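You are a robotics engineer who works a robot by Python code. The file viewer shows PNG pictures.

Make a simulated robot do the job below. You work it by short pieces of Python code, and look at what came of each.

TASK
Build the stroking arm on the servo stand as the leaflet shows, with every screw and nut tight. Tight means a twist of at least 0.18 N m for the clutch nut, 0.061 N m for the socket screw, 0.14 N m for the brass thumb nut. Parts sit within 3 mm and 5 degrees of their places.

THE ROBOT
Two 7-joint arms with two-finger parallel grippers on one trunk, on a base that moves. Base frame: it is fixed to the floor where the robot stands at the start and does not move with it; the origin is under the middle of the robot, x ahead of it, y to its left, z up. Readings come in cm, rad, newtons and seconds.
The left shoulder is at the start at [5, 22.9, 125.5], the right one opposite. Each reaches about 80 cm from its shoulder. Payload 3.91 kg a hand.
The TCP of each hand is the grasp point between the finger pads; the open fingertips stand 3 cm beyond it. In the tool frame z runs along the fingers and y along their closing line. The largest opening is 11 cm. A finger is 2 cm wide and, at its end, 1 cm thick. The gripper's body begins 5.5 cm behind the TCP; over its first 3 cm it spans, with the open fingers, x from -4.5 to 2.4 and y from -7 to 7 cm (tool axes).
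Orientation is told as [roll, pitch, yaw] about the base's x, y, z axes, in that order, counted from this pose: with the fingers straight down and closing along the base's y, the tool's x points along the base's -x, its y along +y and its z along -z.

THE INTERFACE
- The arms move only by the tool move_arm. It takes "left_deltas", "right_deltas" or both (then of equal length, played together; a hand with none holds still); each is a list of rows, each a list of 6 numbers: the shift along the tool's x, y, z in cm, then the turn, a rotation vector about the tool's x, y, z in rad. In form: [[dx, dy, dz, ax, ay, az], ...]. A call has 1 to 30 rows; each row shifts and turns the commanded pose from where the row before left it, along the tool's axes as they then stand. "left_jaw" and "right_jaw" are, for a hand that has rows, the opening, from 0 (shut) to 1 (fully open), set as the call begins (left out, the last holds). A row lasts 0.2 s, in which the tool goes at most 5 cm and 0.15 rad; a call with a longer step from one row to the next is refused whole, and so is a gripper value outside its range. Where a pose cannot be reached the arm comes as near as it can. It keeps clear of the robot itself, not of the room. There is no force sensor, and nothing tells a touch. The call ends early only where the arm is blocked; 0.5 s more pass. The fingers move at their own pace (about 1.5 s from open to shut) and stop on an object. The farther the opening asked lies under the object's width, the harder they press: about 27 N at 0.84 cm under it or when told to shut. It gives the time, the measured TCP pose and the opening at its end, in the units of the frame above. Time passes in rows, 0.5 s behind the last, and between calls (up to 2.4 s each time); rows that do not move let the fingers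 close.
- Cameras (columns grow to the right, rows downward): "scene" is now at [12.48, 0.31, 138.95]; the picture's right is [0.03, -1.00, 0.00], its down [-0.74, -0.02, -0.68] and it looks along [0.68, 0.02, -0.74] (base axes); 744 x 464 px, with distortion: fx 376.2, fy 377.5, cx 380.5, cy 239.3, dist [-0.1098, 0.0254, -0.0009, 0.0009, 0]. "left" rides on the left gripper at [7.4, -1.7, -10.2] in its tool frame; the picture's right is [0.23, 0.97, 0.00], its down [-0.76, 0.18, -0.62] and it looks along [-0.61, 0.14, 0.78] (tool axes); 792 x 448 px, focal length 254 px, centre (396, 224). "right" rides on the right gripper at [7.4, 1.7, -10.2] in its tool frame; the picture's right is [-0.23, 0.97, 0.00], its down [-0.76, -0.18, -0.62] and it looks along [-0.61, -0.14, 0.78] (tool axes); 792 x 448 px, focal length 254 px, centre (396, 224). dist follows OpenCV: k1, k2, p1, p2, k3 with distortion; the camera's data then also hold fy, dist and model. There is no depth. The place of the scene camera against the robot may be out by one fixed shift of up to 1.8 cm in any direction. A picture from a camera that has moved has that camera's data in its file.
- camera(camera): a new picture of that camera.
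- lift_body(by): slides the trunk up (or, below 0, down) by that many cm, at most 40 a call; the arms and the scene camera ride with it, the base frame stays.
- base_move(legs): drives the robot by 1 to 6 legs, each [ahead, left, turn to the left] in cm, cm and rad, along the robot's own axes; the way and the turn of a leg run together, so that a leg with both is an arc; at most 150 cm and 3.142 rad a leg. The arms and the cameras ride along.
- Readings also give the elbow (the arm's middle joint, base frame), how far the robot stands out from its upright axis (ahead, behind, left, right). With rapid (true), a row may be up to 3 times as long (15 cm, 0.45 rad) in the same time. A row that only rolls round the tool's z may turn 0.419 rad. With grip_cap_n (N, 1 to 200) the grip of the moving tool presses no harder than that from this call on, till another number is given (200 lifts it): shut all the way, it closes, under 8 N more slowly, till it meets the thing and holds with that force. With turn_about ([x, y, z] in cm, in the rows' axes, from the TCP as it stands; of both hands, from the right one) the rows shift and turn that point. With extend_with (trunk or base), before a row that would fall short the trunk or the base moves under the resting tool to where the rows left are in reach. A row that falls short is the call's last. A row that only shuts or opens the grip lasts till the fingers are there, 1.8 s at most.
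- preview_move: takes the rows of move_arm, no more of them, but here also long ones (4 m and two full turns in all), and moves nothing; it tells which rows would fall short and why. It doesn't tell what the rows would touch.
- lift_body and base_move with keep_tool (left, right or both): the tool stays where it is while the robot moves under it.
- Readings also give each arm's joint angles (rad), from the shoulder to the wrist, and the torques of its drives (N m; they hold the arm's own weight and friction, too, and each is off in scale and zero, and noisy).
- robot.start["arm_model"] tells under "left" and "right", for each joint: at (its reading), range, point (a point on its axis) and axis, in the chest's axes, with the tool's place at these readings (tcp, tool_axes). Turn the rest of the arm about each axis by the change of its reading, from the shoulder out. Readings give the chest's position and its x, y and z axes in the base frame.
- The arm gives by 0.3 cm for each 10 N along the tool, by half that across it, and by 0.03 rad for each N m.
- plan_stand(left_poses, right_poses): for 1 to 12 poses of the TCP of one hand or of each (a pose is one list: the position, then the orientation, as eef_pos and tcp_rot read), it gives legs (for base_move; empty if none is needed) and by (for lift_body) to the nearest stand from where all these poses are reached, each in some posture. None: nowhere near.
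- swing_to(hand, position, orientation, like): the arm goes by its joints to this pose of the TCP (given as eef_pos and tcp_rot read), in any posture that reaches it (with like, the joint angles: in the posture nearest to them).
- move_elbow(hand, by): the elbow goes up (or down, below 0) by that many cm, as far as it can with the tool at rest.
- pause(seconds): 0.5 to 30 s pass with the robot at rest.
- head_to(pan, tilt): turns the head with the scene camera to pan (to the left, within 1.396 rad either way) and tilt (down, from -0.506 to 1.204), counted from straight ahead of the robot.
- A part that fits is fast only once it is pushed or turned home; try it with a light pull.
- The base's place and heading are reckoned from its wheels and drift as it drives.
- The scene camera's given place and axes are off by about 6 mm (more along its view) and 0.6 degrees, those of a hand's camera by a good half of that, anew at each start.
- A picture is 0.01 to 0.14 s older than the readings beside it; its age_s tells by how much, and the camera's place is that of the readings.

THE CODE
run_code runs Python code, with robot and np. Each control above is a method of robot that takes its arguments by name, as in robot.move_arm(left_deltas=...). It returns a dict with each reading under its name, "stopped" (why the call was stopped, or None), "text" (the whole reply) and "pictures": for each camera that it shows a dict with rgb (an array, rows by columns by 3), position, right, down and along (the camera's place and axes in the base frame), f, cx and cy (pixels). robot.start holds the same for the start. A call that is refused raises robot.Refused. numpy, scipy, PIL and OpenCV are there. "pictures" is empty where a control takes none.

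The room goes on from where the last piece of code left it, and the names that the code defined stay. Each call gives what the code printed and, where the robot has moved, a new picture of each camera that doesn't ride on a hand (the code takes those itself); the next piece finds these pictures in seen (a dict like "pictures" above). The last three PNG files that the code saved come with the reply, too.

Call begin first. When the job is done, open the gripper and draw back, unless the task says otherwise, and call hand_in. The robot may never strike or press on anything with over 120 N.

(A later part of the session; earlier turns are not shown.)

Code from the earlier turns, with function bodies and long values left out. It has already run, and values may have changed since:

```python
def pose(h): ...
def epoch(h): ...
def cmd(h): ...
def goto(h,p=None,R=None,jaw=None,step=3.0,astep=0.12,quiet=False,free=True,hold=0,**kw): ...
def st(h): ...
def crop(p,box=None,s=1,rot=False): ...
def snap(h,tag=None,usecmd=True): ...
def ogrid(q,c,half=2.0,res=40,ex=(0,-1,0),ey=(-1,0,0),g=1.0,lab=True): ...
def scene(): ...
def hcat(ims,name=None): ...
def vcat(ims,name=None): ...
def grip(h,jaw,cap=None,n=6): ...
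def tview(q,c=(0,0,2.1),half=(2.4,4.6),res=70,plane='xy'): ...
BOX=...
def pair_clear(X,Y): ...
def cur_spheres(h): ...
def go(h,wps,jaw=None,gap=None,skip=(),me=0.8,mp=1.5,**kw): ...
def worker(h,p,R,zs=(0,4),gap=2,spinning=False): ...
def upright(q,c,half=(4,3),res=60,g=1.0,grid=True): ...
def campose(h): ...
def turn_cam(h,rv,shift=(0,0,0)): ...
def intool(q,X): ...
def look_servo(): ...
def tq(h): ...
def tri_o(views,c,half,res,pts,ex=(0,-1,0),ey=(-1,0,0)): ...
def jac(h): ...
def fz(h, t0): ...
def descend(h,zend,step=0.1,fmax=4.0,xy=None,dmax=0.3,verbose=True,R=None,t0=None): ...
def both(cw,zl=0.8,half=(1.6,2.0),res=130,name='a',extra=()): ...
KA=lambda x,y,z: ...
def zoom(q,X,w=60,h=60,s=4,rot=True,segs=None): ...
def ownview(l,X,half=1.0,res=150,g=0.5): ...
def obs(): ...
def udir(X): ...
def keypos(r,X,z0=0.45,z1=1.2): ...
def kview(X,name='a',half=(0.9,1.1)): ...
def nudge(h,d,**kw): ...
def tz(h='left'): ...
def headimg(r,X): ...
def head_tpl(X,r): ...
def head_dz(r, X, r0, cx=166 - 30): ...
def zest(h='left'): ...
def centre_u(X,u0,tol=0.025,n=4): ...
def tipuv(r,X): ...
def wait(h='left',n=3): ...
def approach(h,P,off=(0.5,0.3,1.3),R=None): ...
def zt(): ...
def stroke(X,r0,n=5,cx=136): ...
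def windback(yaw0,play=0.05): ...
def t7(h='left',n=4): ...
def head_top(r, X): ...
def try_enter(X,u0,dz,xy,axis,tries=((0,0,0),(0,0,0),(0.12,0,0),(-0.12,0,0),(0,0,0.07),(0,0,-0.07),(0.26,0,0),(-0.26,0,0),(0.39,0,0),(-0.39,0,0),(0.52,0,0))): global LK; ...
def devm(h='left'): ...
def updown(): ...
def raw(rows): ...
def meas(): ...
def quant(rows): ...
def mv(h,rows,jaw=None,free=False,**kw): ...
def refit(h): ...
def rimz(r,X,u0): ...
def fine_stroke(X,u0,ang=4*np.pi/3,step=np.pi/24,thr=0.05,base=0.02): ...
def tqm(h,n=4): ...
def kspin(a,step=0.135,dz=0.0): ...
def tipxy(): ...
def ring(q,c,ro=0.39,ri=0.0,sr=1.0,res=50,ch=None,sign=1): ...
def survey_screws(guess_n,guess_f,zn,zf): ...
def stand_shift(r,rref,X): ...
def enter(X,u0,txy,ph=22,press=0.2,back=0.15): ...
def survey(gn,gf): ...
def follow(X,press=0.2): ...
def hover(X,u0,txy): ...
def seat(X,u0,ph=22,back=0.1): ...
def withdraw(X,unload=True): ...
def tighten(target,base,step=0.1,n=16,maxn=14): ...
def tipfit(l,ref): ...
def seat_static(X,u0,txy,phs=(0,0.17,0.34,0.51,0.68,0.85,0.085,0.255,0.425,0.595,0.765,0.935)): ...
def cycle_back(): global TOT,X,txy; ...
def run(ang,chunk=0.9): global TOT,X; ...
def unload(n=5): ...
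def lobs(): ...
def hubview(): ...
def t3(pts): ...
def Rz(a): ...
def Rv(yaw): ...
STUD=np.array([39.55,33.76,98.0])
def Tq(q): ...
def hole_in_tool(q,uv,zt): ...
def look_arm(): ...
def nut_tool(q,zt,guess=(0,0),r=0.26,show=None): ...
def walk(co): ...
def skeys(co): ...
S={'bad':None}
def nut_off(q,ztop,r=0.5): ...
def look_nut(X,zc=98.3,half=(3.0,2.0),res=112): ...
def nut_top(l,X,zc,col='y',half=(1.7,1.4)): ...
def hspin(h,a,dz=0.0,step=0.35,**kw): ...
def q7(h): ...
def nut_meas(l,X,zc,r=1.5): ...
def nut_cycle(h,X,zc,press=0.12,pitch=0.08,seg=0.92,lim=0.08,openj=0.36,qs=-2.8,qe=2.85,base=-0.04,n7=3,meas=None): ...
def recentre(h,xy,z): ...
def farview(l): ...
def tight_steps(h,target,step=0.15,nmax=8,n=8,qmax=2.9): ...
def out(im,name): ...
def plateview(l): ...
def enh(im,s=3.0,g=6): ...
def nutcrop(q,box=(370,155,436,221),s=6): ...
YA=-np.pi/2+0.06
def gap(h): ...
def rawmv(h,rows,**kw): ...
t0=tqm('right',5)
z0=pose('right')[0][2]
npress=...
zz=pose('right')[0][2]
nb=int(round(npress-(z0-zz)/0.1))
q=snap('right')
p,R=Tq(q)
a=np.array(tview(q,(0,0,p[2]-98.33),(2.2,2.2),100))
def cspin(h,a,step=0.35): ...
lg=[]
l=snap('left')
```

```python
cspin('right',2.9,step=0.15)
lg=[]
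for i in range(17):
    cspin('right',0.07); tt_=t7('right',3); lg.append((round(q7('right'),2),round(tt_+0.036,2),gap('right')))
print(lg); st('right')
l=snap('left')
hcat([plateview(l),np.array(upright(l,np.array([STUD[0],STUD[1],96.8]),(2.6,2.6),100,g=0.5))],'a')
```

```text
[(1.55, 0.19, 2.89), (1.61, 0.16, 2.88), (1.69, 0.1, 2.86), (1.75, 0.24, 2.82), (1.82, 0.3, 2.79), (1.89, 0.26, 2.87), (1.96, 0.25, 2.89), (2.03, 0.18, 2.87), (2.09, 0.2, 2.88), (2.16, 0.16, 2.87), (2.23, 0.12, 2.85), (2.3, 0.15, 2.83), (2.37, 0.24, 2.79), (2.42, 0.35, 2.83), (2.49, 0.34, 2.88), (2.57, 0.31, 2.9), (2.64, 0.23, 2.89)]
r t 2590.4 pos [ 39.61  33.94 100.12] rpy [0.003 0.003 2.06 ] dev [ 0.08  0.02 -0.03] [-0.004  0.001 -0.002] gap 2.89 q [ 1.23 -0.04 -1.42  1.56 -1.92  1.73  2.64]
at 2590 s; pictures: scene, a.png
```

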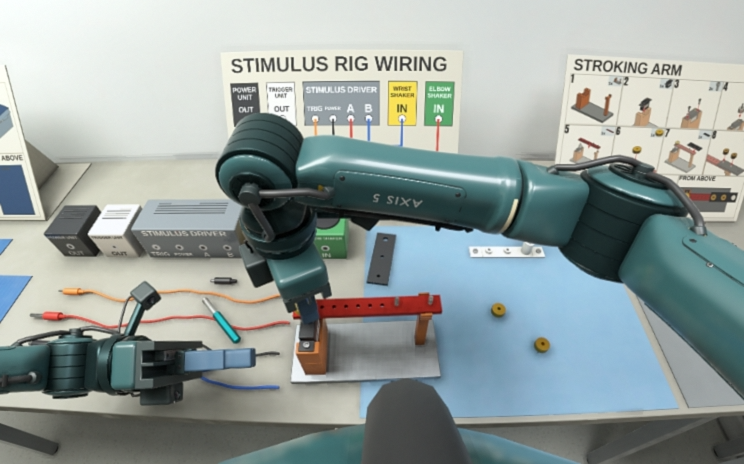

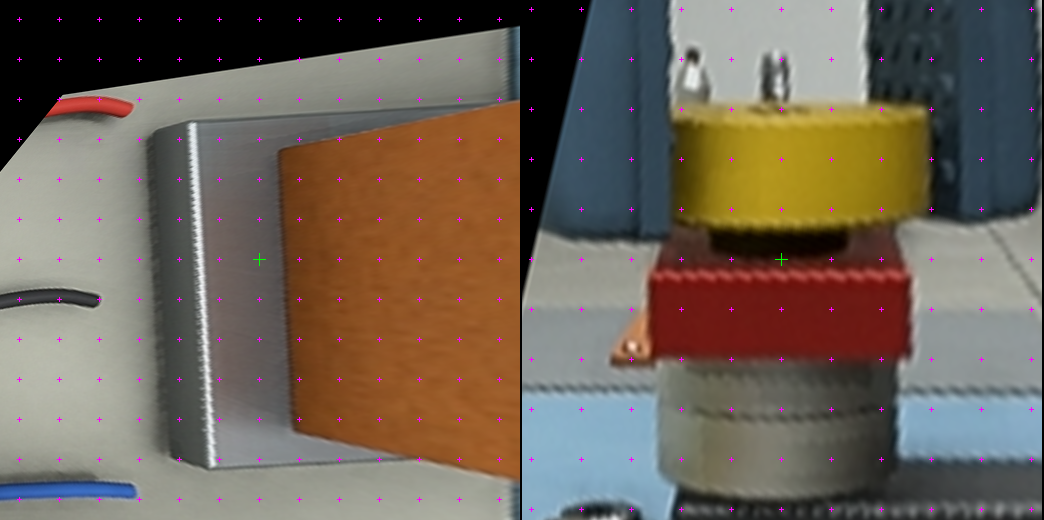

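```python
cspin('right',-0.008)
grip('right',0.42,None,4)
goto('right',cmd('right')[0]+[0,0,5],step=1.2)
hspin('right',-(q7('right')+0.0),0,step=0.41)
st('right')
VS=[]
for p in [(44,19,105.5),(37,17,105.5),(54,19,101)]:
    go('right',[(np.array(p),Rv(-1.5))]); VS.append(snap('right'))
vcat([v['rgb'] for v in VS],'a')
```

```text
r t 2592.1 pos [ 39.56  33.89 100.2 ] rpy [ 0.004 -0.004  2.063] dev [ 0.03 -0.03  0.05] [ 0.001  0.005 -0.007] gap 4.59 q [ 1.23 -0.04 -1.42  1.56 -1.92  1.72  2.63]
r t 2593.6 pos [ 39.66  34.02 105.05] rpy [ 0.004 -0.004  2.063] dev [ 0.12  0.09 -0.09] [ 0.001  0.005 -0.006] gap 4.59 q [ 1.35 -0.05 -1.38  1.58 -1.79  1.77  2.67]
r t 2595.3 pos [ 39.66  34.01 105.01] rpy [-0.001 -0.001 -1.547] dev [ 0.12  0.08 -0.13] [-0.001  0.    -0.005] gap 4.59 q [ 1.47 -0.03 -1.5   1.58 -1.67  1.64  0.02]
env 3.6 arm | other arm 8.6 | ik 0.00 q [ 1.47  0.43 -1.47  1.84 -1.64  1.65 -0.24] | every row is in reach
r t 2597.0 pos [ 43.95  19.01 105.48] rpy [ 0.003  0.006 -1.507] dev [-0.04  0.02 -0.01] [ 0.006 -0.003 -0.007] gap 4.59 q [ 1.47  0.44 -1.47  1.85 -1.64  1.64 -0.23]
env 3.9 arm | other arm 20.8 | ik 0.00 q [ 1.46  0.53 -1.47  2.13 -1.63  1.66 -0.04] | every row is in reach
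r t 2598.1 pos [ 37.04  16.95 105.58] rpy [ 0.004  0.003 -1.509] dev [ 0.03 -0.04  0.08] [ 0.003 -0.004 -0.01 ] gap 4.59 q [ 1.46  0.53 -1.47  2.14 -1.64  1.66 -0.03]
env 1.7 arm | other arm 21.1 | ik 0.00 q [ 1.43  0.31 -1.52  1.39 -1.71  1.56 -0.56] | every row is in reach
r t 2599.7 pos [ 53.92  19.02 101.01] rpy [ 0.     0.003 -1.507] dev [-0.04  0.05  0.01] [ 0.003  0.    -0.005] gap 4.59 q [ 1.42  0.31 -1.51  1.39 -1.71  1.56 -0.56]
at 2600 s; pictures: scene, a.png
```

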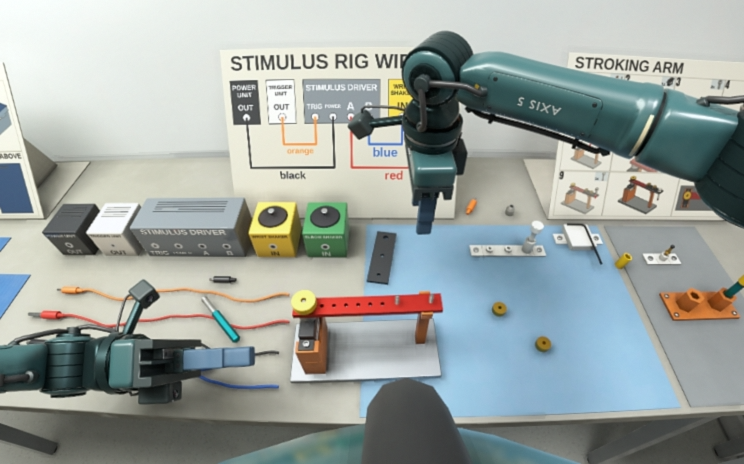

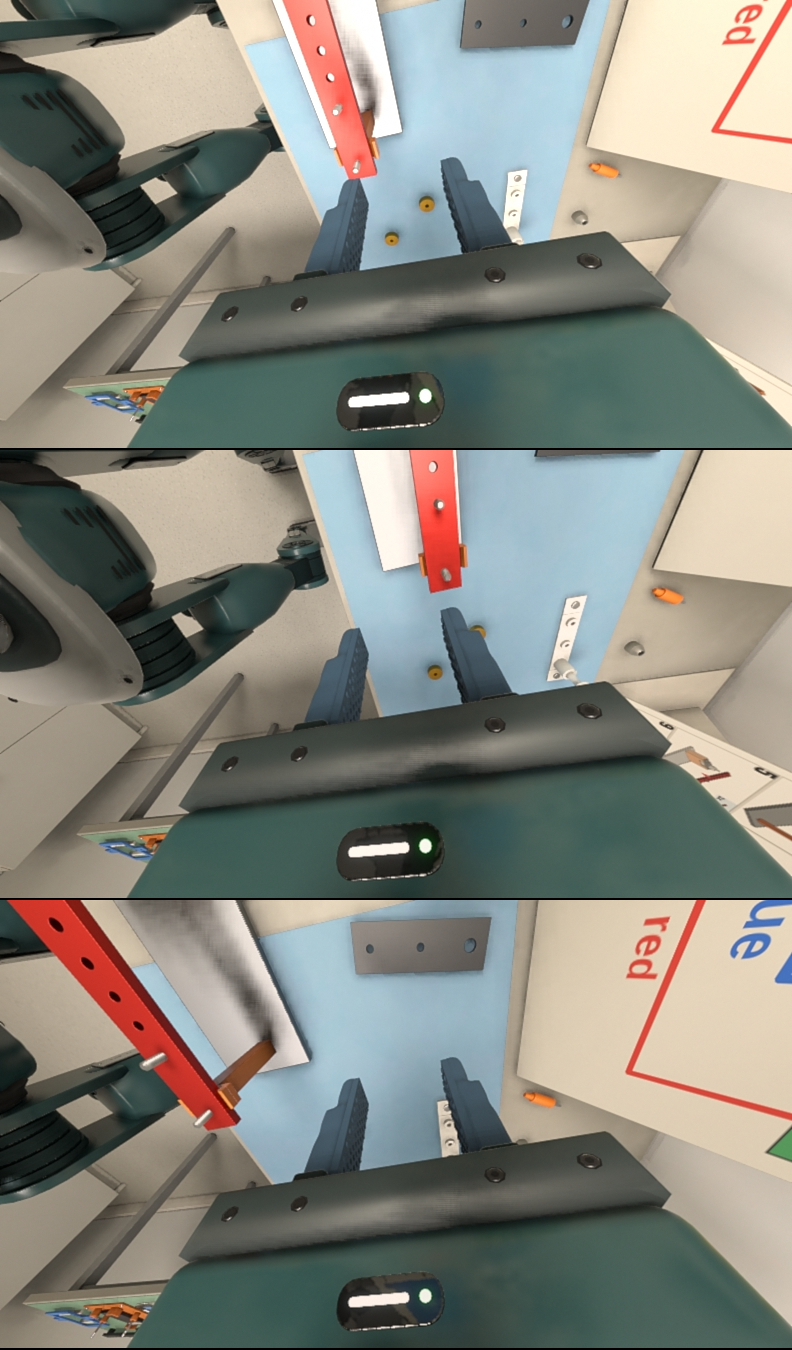

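```python
epoch('right')
for d in ([0.5,0.4,1.0],[0.5,-0.4,1.0],[0,1,0.5],[0,-1,0.5]):
    nudge('right',d)
VS2=[]
for p in [(55,22,103),(45,20,104.5),(36.5,19,104.5),(40.5,16,104.5)]:
    go('right',[(np.array(p),Rv(-1.5))]); VS2.append(snap('right'))
cS=np.array([40.4,20.7,96.9])
r1=[np.array(ogrid(v,cS,4,62)) for v in VS2[1:]]
cS2=np.array([40.4,20.7,98.5])
r2=[np.array(ogrid(v,cS2,4,62)) for v in VS2[1:]]
vcat([hcat(r1),hcat(r2)],'a')
cP=np.array([56.4,24.5,85.7])
hcat([np.array(ogrid(v,cP,7,37)) for v in (VS[2],VS2[0],VS2[1])],'b')
```

```text
env 8.5 rig | other arm 24.3 | ik 0.00 q [ 1.46  0.2  -1.49  1.28 -1.69  1.59 -0.57] | every row is in reach
r t 2602.7 pos [ 54.94  21.92 103.  ] rpy [ 0.002 -0.006 -1.499] dev [-0.03 -0.04  0.01] [-0.003 -0.001  0.   ] gap 4.59 q [ 1.46  0.2  -1.5   1.27 -1.7   1.59 -0.57]
env 2.9 arm | other arm 20.2 | ik 0.00 q [ 1.45  0.39 -1.48  1.78 -1.67  1.64 -0.26] | every row is in reach
r t 2604.0 pos [ 45.07  19.96 104.6 ] rpy [ 0.002 -0.003 -1.498] dev [ 0.04 -0.02  0.07] [-0.001 -0.002  0.001] gap 4.59 q [ 1.45  0.39 -1.48  1.78 -1.67  1.64 -0.26]
env 2.9 arm | other arm 19.0 | ik 0.00 q [ 1.43  0.46 -1.48  2.11 -1.67  1.66  0.  ] | every row is in reach
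r t 2605.0 pos [ 36.51  19.08 104.46] rpy [ 0.002 -0.003 -1.498] dev [ 0.01  0.06 -0.02] [-0.002 -0.001  0.002] gap 4.59 q [ 1.43  0.45 -1.48  2.1  -1.67  1.66  0.  ]
env 2.9 arm | other arm 20.3 | ik 0.00 q [ 1.43  0.55 -1.47  2.03 -1.66  1.65 -0.17] | every row is in reach
r t 2605.7 pos [ 40.71  16.08 104.48] rpy [-0.002 -0.002 -1.501] dev [ 0.19  0.06 -0.02] [-0.002  0.001 -0.001] gap 4.59 q [ 1.44  0.55 -1.47  2.02 -1.66  1.65 -0.18]
at 2606 s; pictures: scene, a.png, b.png
```

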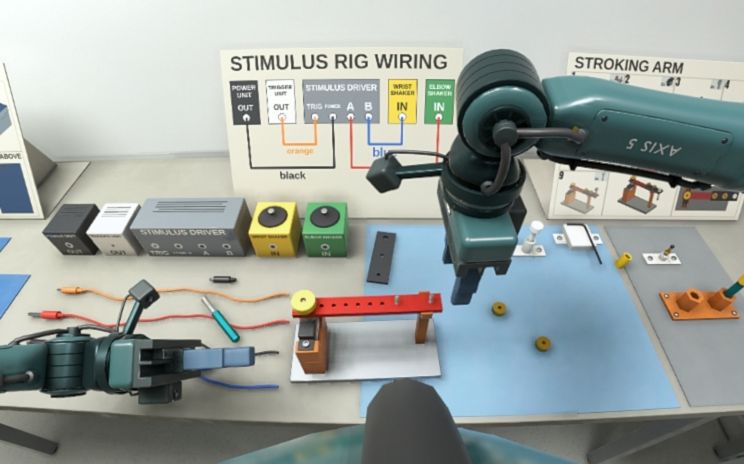

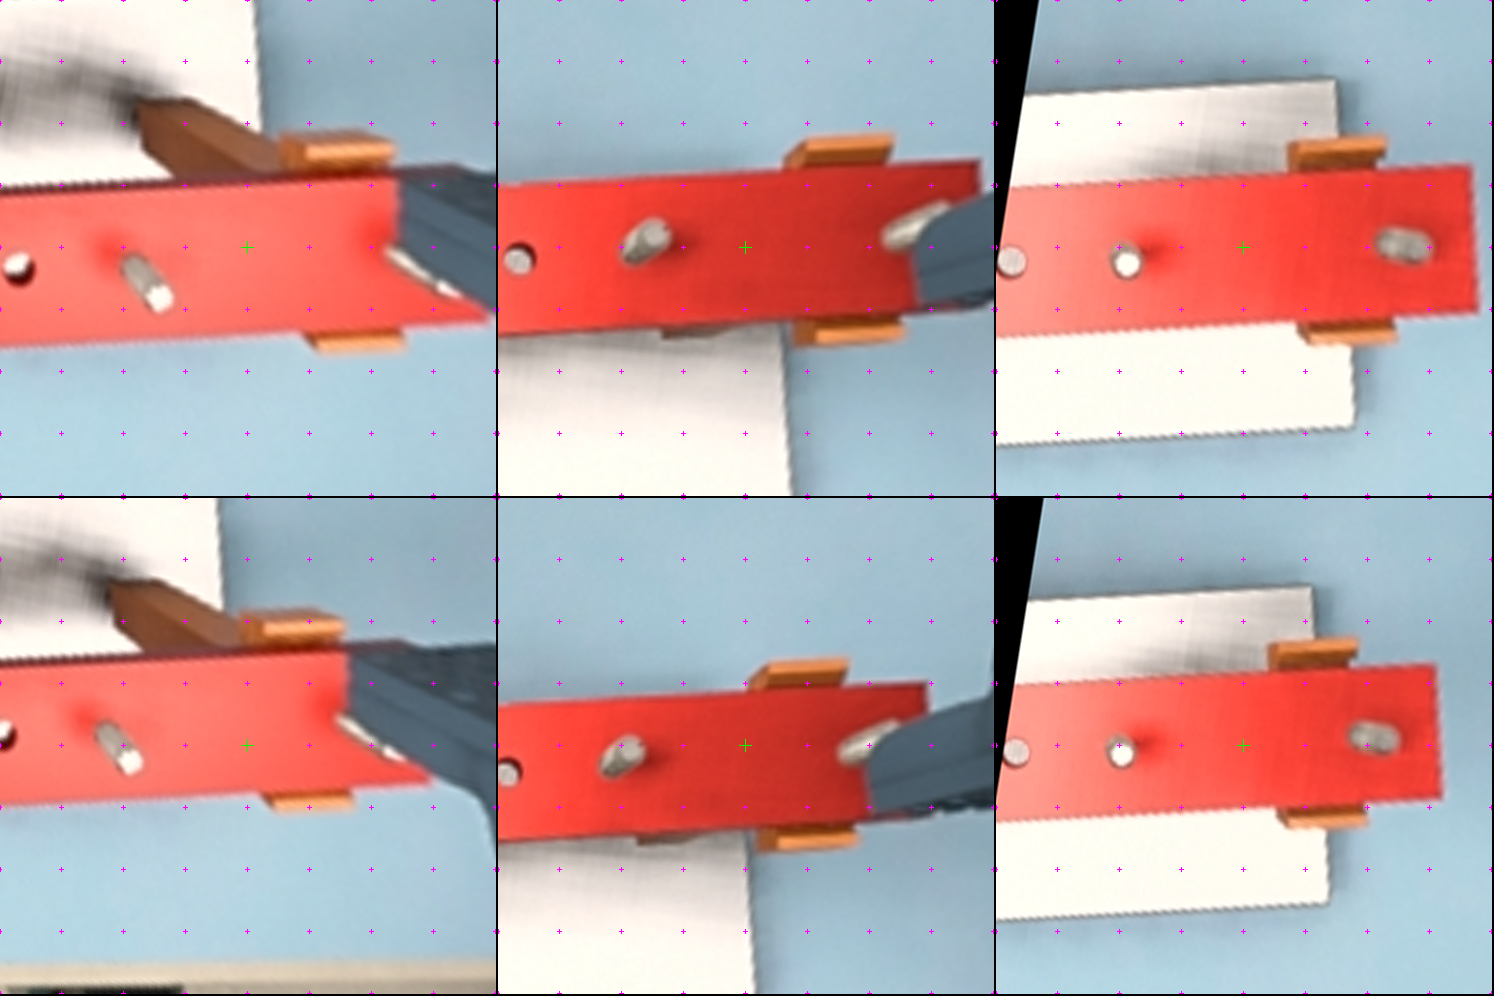

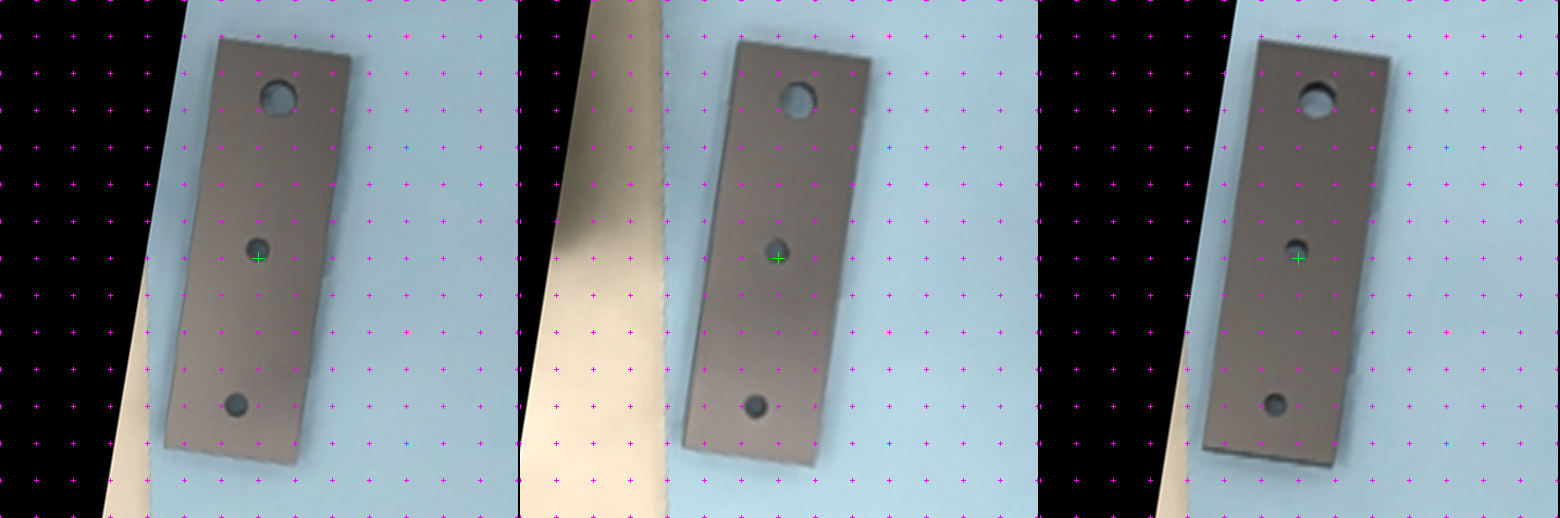

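```python
go('right',[(np.array([50,24,105.]),Rv(-1.0)),(np.array([58,25,103.]),Rv(-0.137))])
g1=snap('right')
go('right',[(np.array([59.25,24.17,97.5]),Rv(-0.137))],jaw=0.48)
g2=snap('right')
vcat([g1['rgb'],g2['rgb']],'a')
hcat([np.array(ogrid(v,np.array([58,29,85.3]),9,40)) for v in (g1,g2)],'b')
```

```text
env 3.0 arm | other arm 20.9 | ik 0.00 q [ 1.49  0.05 -1.52  1.01 -1.67  1.56 -2.04] | every row is in reach
r t 2609.1 pos [ 58.02  25.01 102.98] rpy [ 0.003  0.006 -0.14 ] dev [ 0.01  0.01 -0.01] [ 0.003  0.005 -0.003] gap 4.59 q [ 1.48  0.04 -1.52  1.   -1.66  1.56 -2.05]
env 1.9 rig | other arm 21.8 | ik 0.00 q [ 1.4   0.02 -1.56  0.9  -1.7   1.47 -2.12] | every row is in reach
r t 2610.0 pos [59.22 24.06 97.44] rpy [ 0.003 -0.002 -0.139] dev [-0.03 -0.1  -0.05] [ 0.002 -0.002 -0.002] gap 5.27 q [ 1.4   0.02 -1.56  0.9  -1.7   1.46 -2.12]
at 2610 s; pictures: scene, a.png, b.png
```

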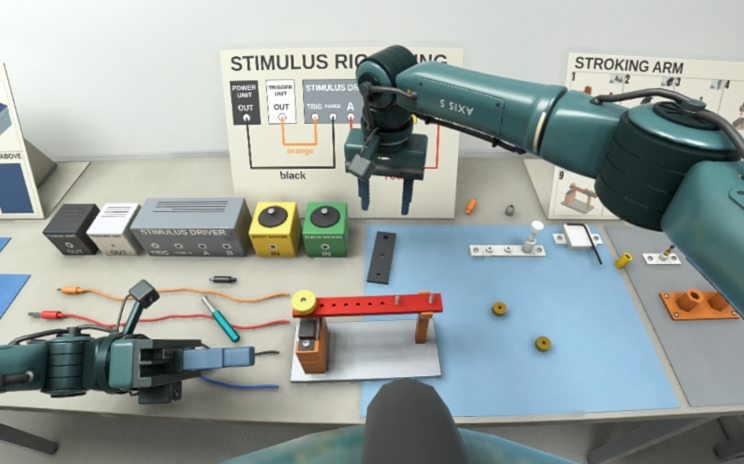

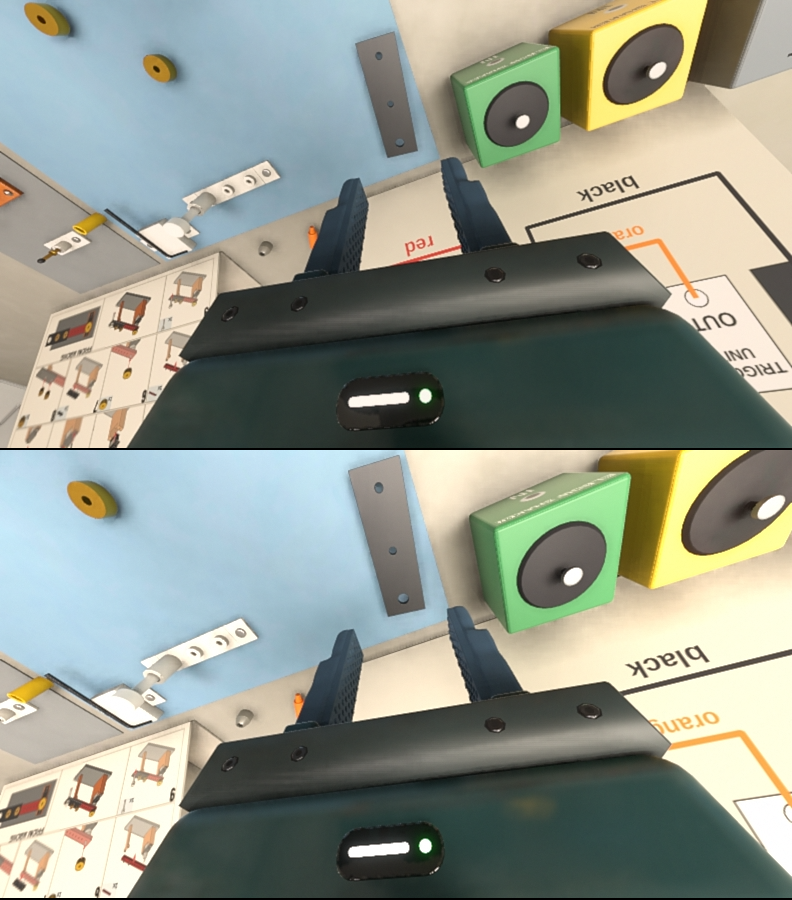

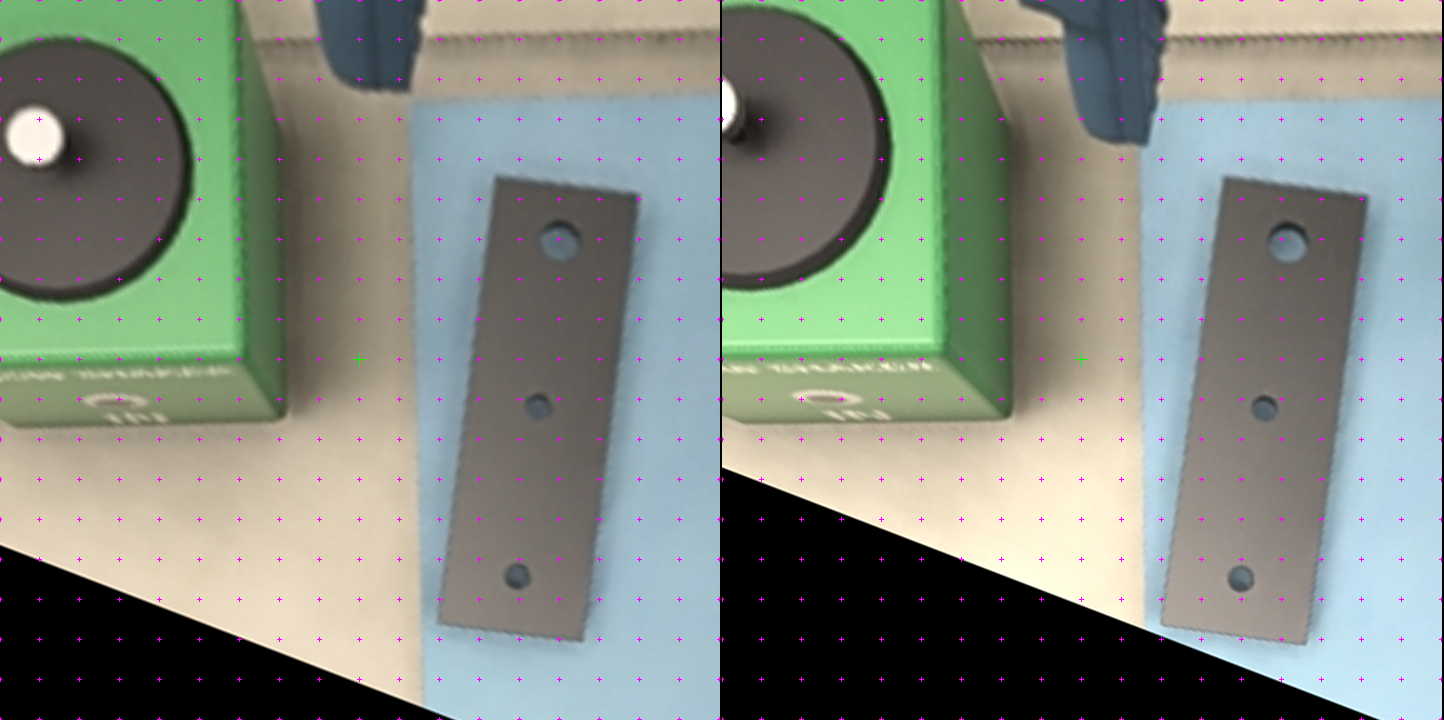

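```python
BOX['rig']=([56,30.7,85],[66,90,92.5])
PP=np.array([59.25,24.16,88.25]); yp=-0.135
goto('right',PP+[0,0,3],Rv(yp),step=1.5,jaw=0.45)
g3=snap('right')
goto('right',PP+[0,0,0.7],Rv(yp),step=0.8)
descend('right',88.25,step=0.1,fmax=3.0)
g4=snap('right'); st('right')
hcat([np.array(tview(g4,(3,0,Tq(g4)[0][2]-85.7),(3.2,5.2),60)),g4['rgb']],'a')
```

```text
r t 2611.4 pos [59.29 24.13 91.25] rpy [ 0.003 -0.002 -0.139] dev [ 0.03 -0.02 -0.01] [ 0.002 -0.002 -0.004] gap 5.0 q [ 1.3  -0.03 -1.61  0.77 -1.74  1.36 -2.18]
r t 2612.3 pos [59.29 24.   89.02] rpy [ 0.003 -0.002 -0.139] dev [ 0.03 -0.14  0.06] [ 0.003 -0.002 -0.004] gap 5.0 q [ 1.27 -0.06 -1.62  0.71 -1.75  1.32 -2.21]
descend [(88.86, 88.89, -0.0), (88.76, 88.77, 0.2), (88.66, 88.62, -1.1), (88.56, 88.48, -0.6), (88.46, 88.45, -1.1), (88.36, 88.25, -0.0), (88.26, 88.32, -0.9), (88.25, 88.32, -1.1)]
r t 2616.2 pos [59.24 24.13 88.32] rpy [ 0.003 -0.002 -0.139] dev [-0.03 -0.01  0.07] [ 0.003 -0.002 -0.004] gap 5.0 q [ 1.25 -0.07 -1.62  0.68 -1.75  1.31 -2.22]
at 2616 s; pictures: scene, a.png
```

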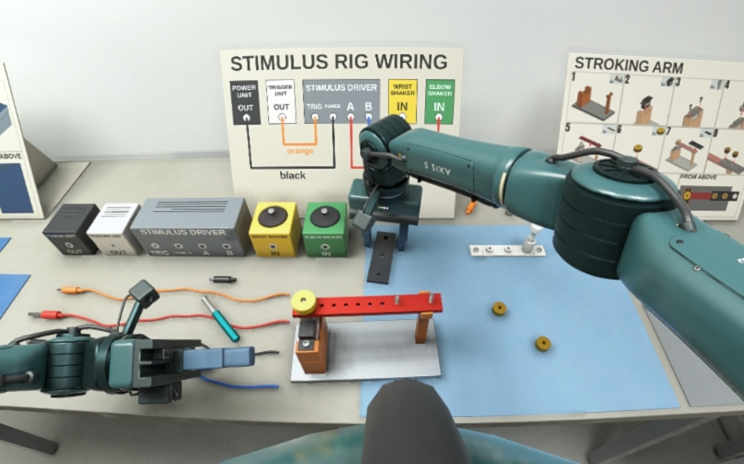

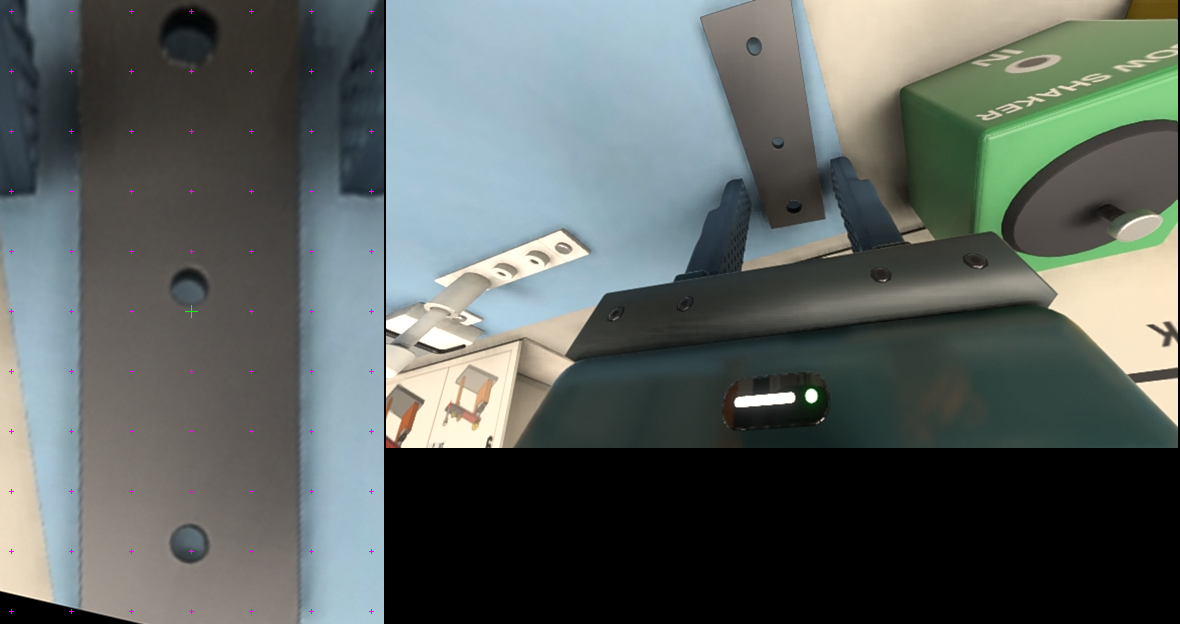

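```python
descend('right',88.15,step=0.05,fmax=3.0)
grip('right',0.0,None,7)
zg=pose('right')[0][2]
g5=snap('right')
goto('right',cmd('right')[0]+[0,0,2],step=0.7)
goto('right',cmd('right')[0]+[-1,-1,8],step=2)
g6=snap('right')
ZP=zg-85.7; print(ZP)
hcat([np.array(tview(g,(3,0,ZP),(2.8,5.6),70)) for g in (g5,g6)],'a')
```

```text
descend [(88.2, 88.32, -0.0), (88.15, 88.32, 0.0)]
r t 2618.8 pos [59.26 24.09 88.32] rpy [ 0.001 -0.002 -0.139] dev [-0.01 -0.05  0.17] [ 0.001 -0.002 -0.004] gap 3.55 q [ 1.25 -0.07 -1.62  0.68 -1.75  1.31 -2.22]
r t 2619.8 pos [59.35 24.12 90.17] rpy [ 0.003 -0.002 -0.139] dev [ 0.07 -0.01  0.02] [ 0.002 -0.002 -0.003] gap 3.55 q [ 1.29 -0.04 -1.61  0.74 -1.74  1.34 -2.19]
r t 2621.2 pos [58.27 23.17 98.08] rpy [ 0.002 -0.001 -0.14 ] dev [-0.    0.03 -0.07] [ 0.001 -0.001 -0.004] gap 3.55 q [ 1.42  0.09 -1.57  1.01 -1.7   1.48 -2.07]
2.6199999999999903
at 2621 s; pictures: scene, a.png
```

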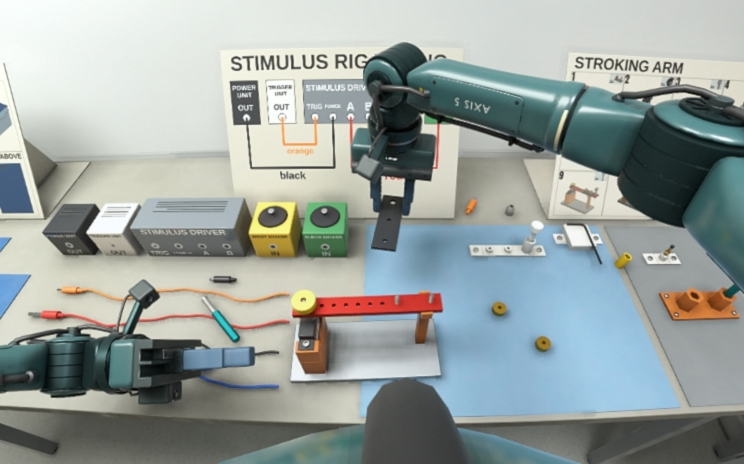

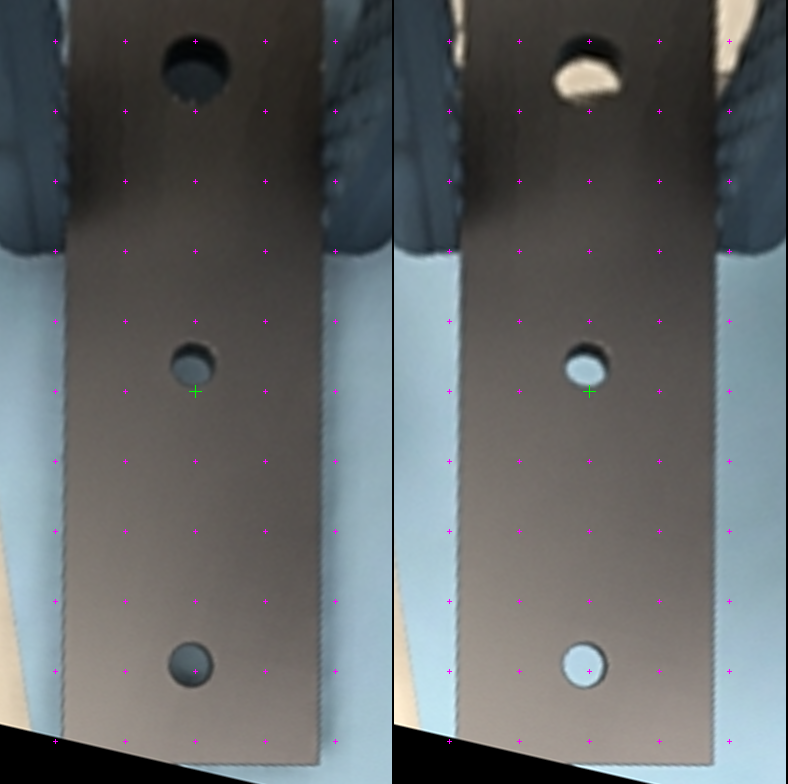

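```python
S1=np.array([40.27,22.60,98.45]); S2=np.array([40.50,18.36,98.45])
h1=np.array([6.89,0.07,0]); h2=np.array([2.62,0.04,0])
def plate_pose(S1,S2,z):
    a=np.arctan2((S1-S2)[1],(S1-S2)[0])
    # tool x direction = (-cos yaw,-sin yaw); tool y = (-sin yaw, cos yaw)
    yaw=a-np.pi
    for it in range(3):
        d=Rv(yaw)@(h1-h2); yaw+=a-np.arctan2(d[1],d[0])
    R=Rv(yaw); p=(S1+S2)/2-R@((h1+h2)/2); p[2]=z
    return p,R,yaw
PB,RB,yb=plate_pose(S1,S2,101.95); print(PB,yb)
go('right',[(np.array([55,20,106.]),Rv(-0.5)),(np.array([44,16,106.]),RB),(PB+[0.5,0.3,3],RB)])
approach('right',PB)
def look_plate():
    q=snap('right'); l=snap('left')
    z=Tq(q)[0][2]-ZP
    a=ogrid(q,np.array([S1[0],S1[1],z]),1.0,200,g=0.25); b=ogrid(q,np.array([S2[0],S2[1],z]),1.0,200,g=0.25)
    c=upright(l,np.array([S1[0],S1[1],98.5]),(3.0,2.0),100,g=0.5)
    print('cam',q['position'],'ztop',z,'hole1',Tq(q)[0]+Tq(q)[1]@h1,'hole2',Tq(q)[0]+Tq(q)[1]@h2)
    return q,l,hcat([np.array(a),np.array(b),np.array(c)],'a')
q,l,im=look_plate(); st('right')
```

```text
[ 40.621  15.731 101.95 ] -1.5095785110071047
env 3.3 arm | other arm 22.5 | ik 0.00 q [ 1.47  0.55 -1.49  2.   -1.64  1.63 -0.18] | every row is in reach
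r t 2625.5 pos [ 41.14  15.94 104.8 ] rpy [-0.002 -0.002 -1.508] dev [ 0.01 -0.09 -0.14] [-0.002  0.002  0.001] gap 3.55 q [ 1.47  0.55 -1.49  2.   -1.64  1.63 -0.18]
cam [ 41.58   23.214 112.537] ztop 99.36837757212018 hole1 [ 40.287  22.61  101.979] hole2 [ 40.522  18.346 101.985]
r t 2628.2 pos [ 40.61  15.56 101.97] rpy [-0.004 -0.002 -1.508] dev [-0.01 -0.18  0.02] [-0.002  0.004  0.001] gap 3.55 q [ 1.41  0.56 -1.53  2.01 -1.71  1.59 -0.18]
at 2628 s; pictures: scene, a.png
```

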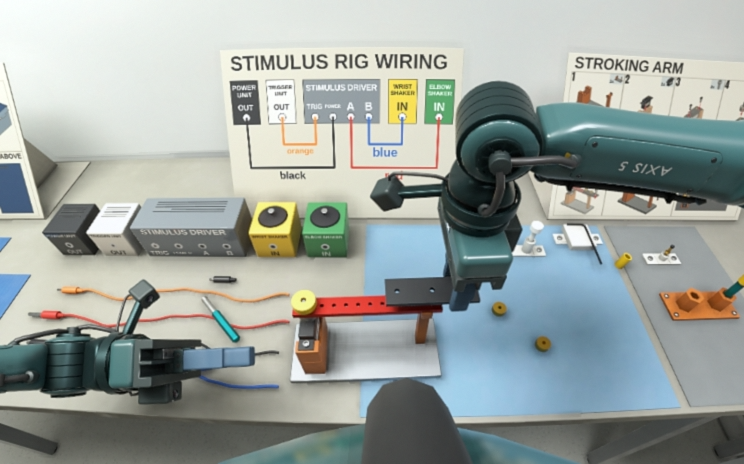

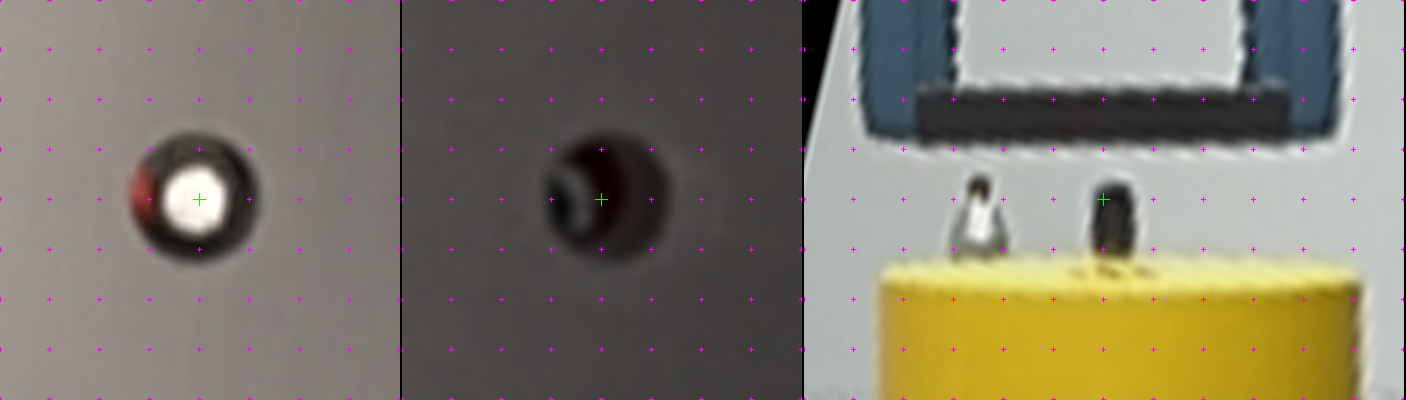

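```python
PB=PB+np.array([-0.10,-0.03,-0.2])
approach('right',PB)
q,l,im=look_plate(); st('right')
```

```text
cam [ 41.467  23.164 112.295] ztop 99.12427041732127 hole1 [ 40.175  22.562 101.737] hole2 [ 40.412  18.298 101.741]
r t 2630.8 pos [ 40.56  15.7  101.69] rpy [-0.002 -0.002 -1.508] dev [ 0.04 -0.01 -0.06] [-0.002  0.002  0.001] gap 3.55 q [ 1.41  0.56 -1.53  2.02 -1.72  1.59 -0.18]
at 2631 s; pictures: scene, a.png
```

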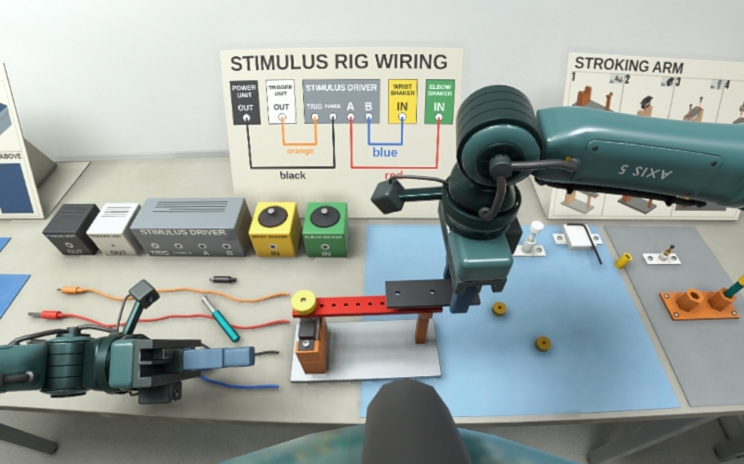

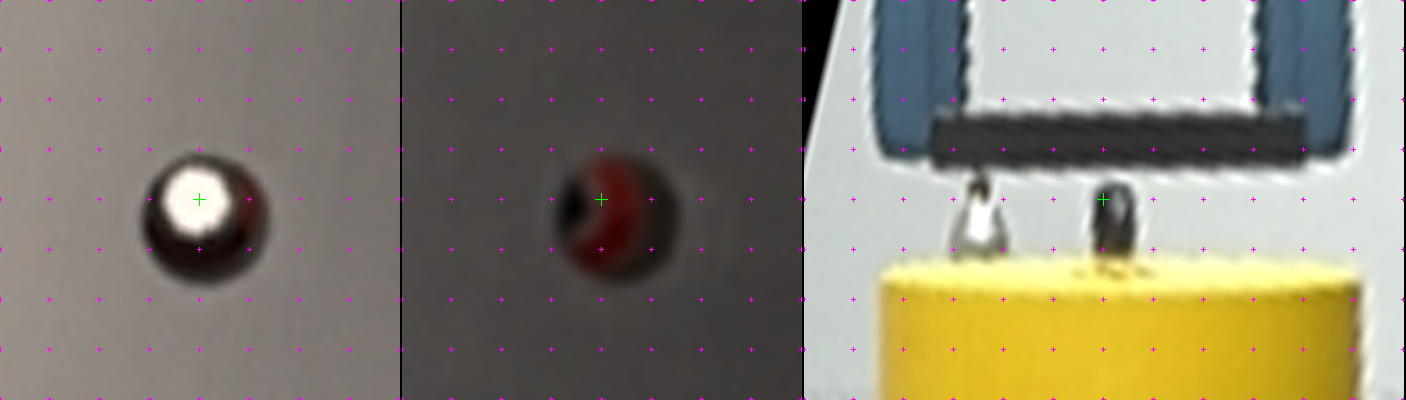

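```python
descend('right',101.0,step=0.08,fmax=2.5)
q,l,im=look_plate(); st('right')
```

```text
descend [(101.67, 101.73, -0.0), (101.59, 101.57, 0.1), (101.51, 101.49, 2.2), (101.43, 101.49, 1.4), (101.35, 101.38, 1.3), (101.27, 101.35, 2.4), (101.19, 101.34, 1.1), (101.11, 101.07, 0.9), (101.03, 100.9, 1.6), (101.0, 100.89, 1.8)]
cam [ 41.458  23.207 111.555] ztop 98.3855218615898 hole1 [ 40.174  22.602 100.996] hole2 [ 40.409  18.338 101.002]
r t 2635.2 pos [ 40.49  15.66 100.89] rpy [-0.002 -0.002 -1.508] dev [-0.03 -0.05 -0.11] [-0.002  0.002  0.001] gap 3.55 q [ 1.4   0.56 -1.54  2.01 -1.73  1.58 -0.18]
at 2635 s; pictures: scene, a.png
```

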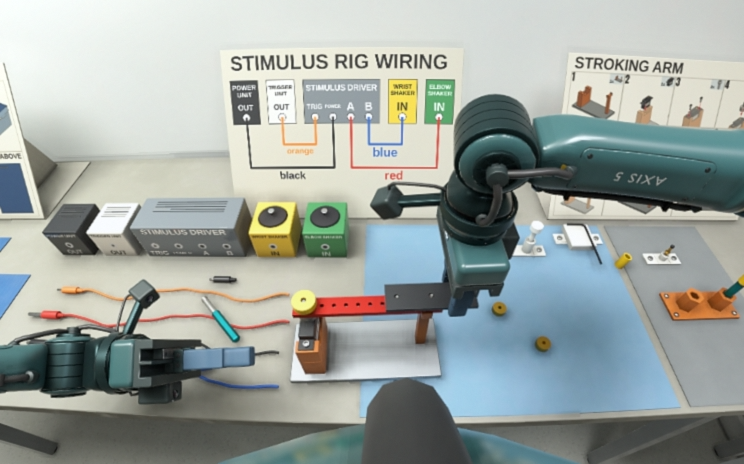

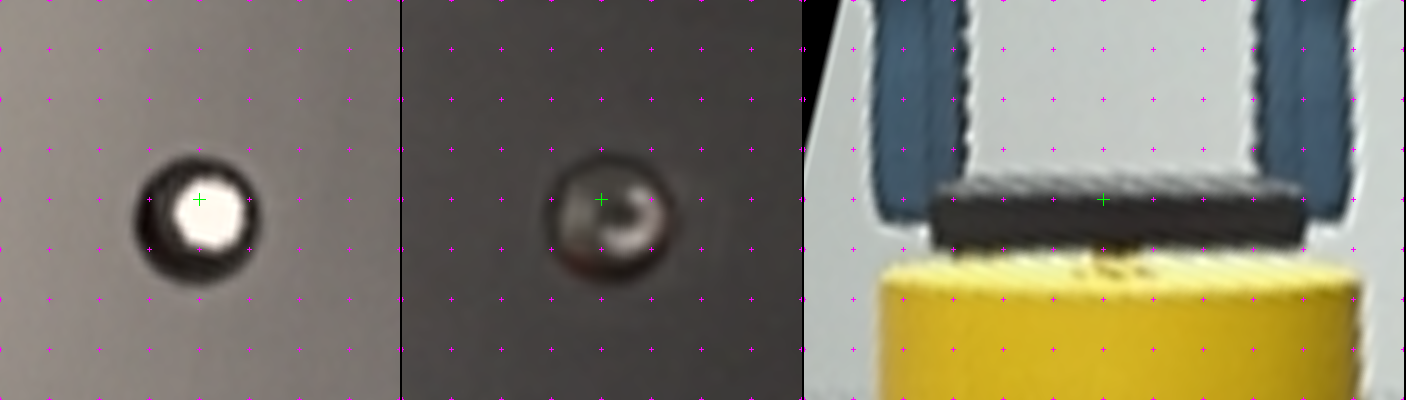

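```python
nudge('right',[0,-0.04,0])
descend('right',99.85,step=0.1,fmax=3.0)
q,l,im=look_plate(); st('right')
s=scene()
vcat([im,np.array(crop(s,(370,265,490,345),7))],'a')
```

```text
descend [(100.9, 100.93, -0.0), (100.8, 100.75, -0.2), (100.7, 100.68, 0.0), (100.6, 100.79, 0.3), (100.5, 100.55, 0.2), (100.4, 100.38, 0.2), (100.3, 100.3, -0.2), (100.2, 100.3, -1.6), (100.1, 100.07, 0.6), (100.0, 100.04, 2.7), (99.9, 100.04, 5.1)]
cam [ 41.509  23.143 110.572] ztop 97.39880541489458 hole1 [ 40.233  22.543 100.012] hole2 [ 40.466  18.279 100.016]
r t 2640.7 pos [ 40.64  15.64 100.04] rpy [ 0.    -0.002 -1.508] dev [ 0.12 -0.02  0.14] [-0.002 -0.     0.001] gap 3.55 q [ 1.38  0.56 -1.56  2.01 -1.76  1.56 -0.18]
at 2641 s; pictures: scene, a.png
```

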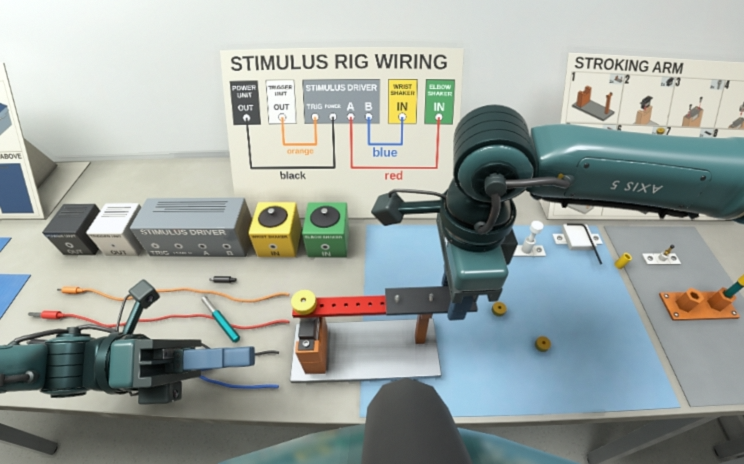

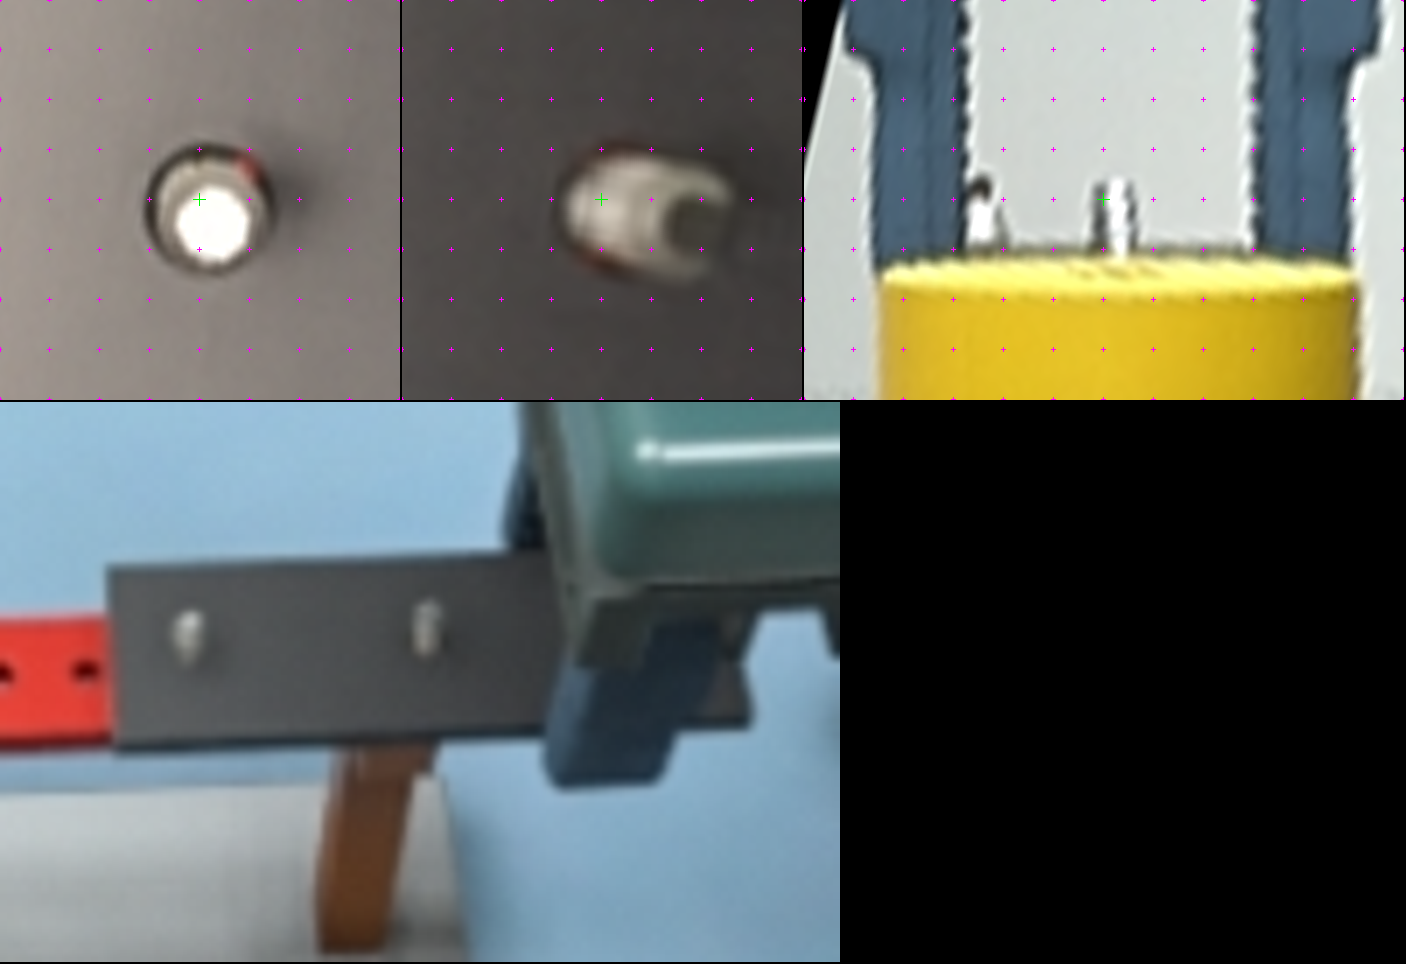

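```python
nudge('right',[0,0,0.13])
grip('right',0.48,None,6)
goto('right',cmd('right')[0]+[0,0,3],step=1.0)
VS3=[snap('right')]
for p in [(44.5,18,105),(36.5,17,105),(40.5,13,104.5)]:
    go('right',[(np.array(p),Rv(-1.5))]); VS3.append(snap('right'))
cS=np.array([40.4,19.0,97.42])
vcat([hcat([np.array(ogrid(v,cS,6.3,60)) for v in VS3[:2]]),hcat([np.array(ogrid(v,cS,6.3,60)) for v in VS3[2:]])],'a')
```

```text
r t 2642.8 pos [ 40.52  15.72 100.03] rpy [ 0.     0.    -1.508] dev [-0.01  0.06 -0.  ] [ 0.    -0.     0.001] gap 5.29 q [ 1.38  0.56 -1.56  2.01 -1.76  1.56 -0.18]
r t 2643.9 pos [ 40.48  15.56 103.09] rpy [ 0.     0.    -1.508] dev [-0.05 -0.09  0.05] [ 0.    -0.     0.001] gap 5.29 q [ 1.43  0.56 -1.51  2.02 -1.69  1.61 -0.18]
env 2.4 arm | other arm 21.8 | ik 0.00 q [ 1.47  0.46 -1.48  1.84 -1.65  1.64 -0.26] | every row is in reach
r t 2644.8 pos [ 44.52  17.95 105.02] rpy [-0.004 -0.001 -1.496] dev [ 0.01 -0.04  0.02] [-0.001  0.004  0.004] gap 5.29 q [ 1.47  0.45 -1.48  1.83 -1.65  1.64 -0.27]
env 3.4 arm | other arm 20.5 | ik 0.00 q [ 1.45  0.53 -1.48  2.15 -1.64  1.65 -0.03] | every row is in reach
r t 2645.8 pos [ 36.41  16.96 104.95] rpy [ 0.002  0.    -1.501] dev [-0.09 -0.04 -0.04] [-0.    -0.002 -0.001] gap 5.29 q [ 1.45  0.52 -1.48  2.15 -1.65  1.65 -0.03]
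env 3.3 arm | other arm 22.0 | ik 0.00 q [ 1.44  0.65 -1.48  2.07 -1.65  1.63 -0.23] | every row is in reach
r t 2646.6 pos [ 40.62  13.11 104.48] rpy [-0.003  0.001 -1.499] dev [ 0.11  0.1  -0.01] [0.001 0.003 0.001] gap 5.29 q [ 1.44  0.65 -1.47  2.07 -1.65  1.64 -0.23]
at 2647 s; pictures: scene, a.png
```

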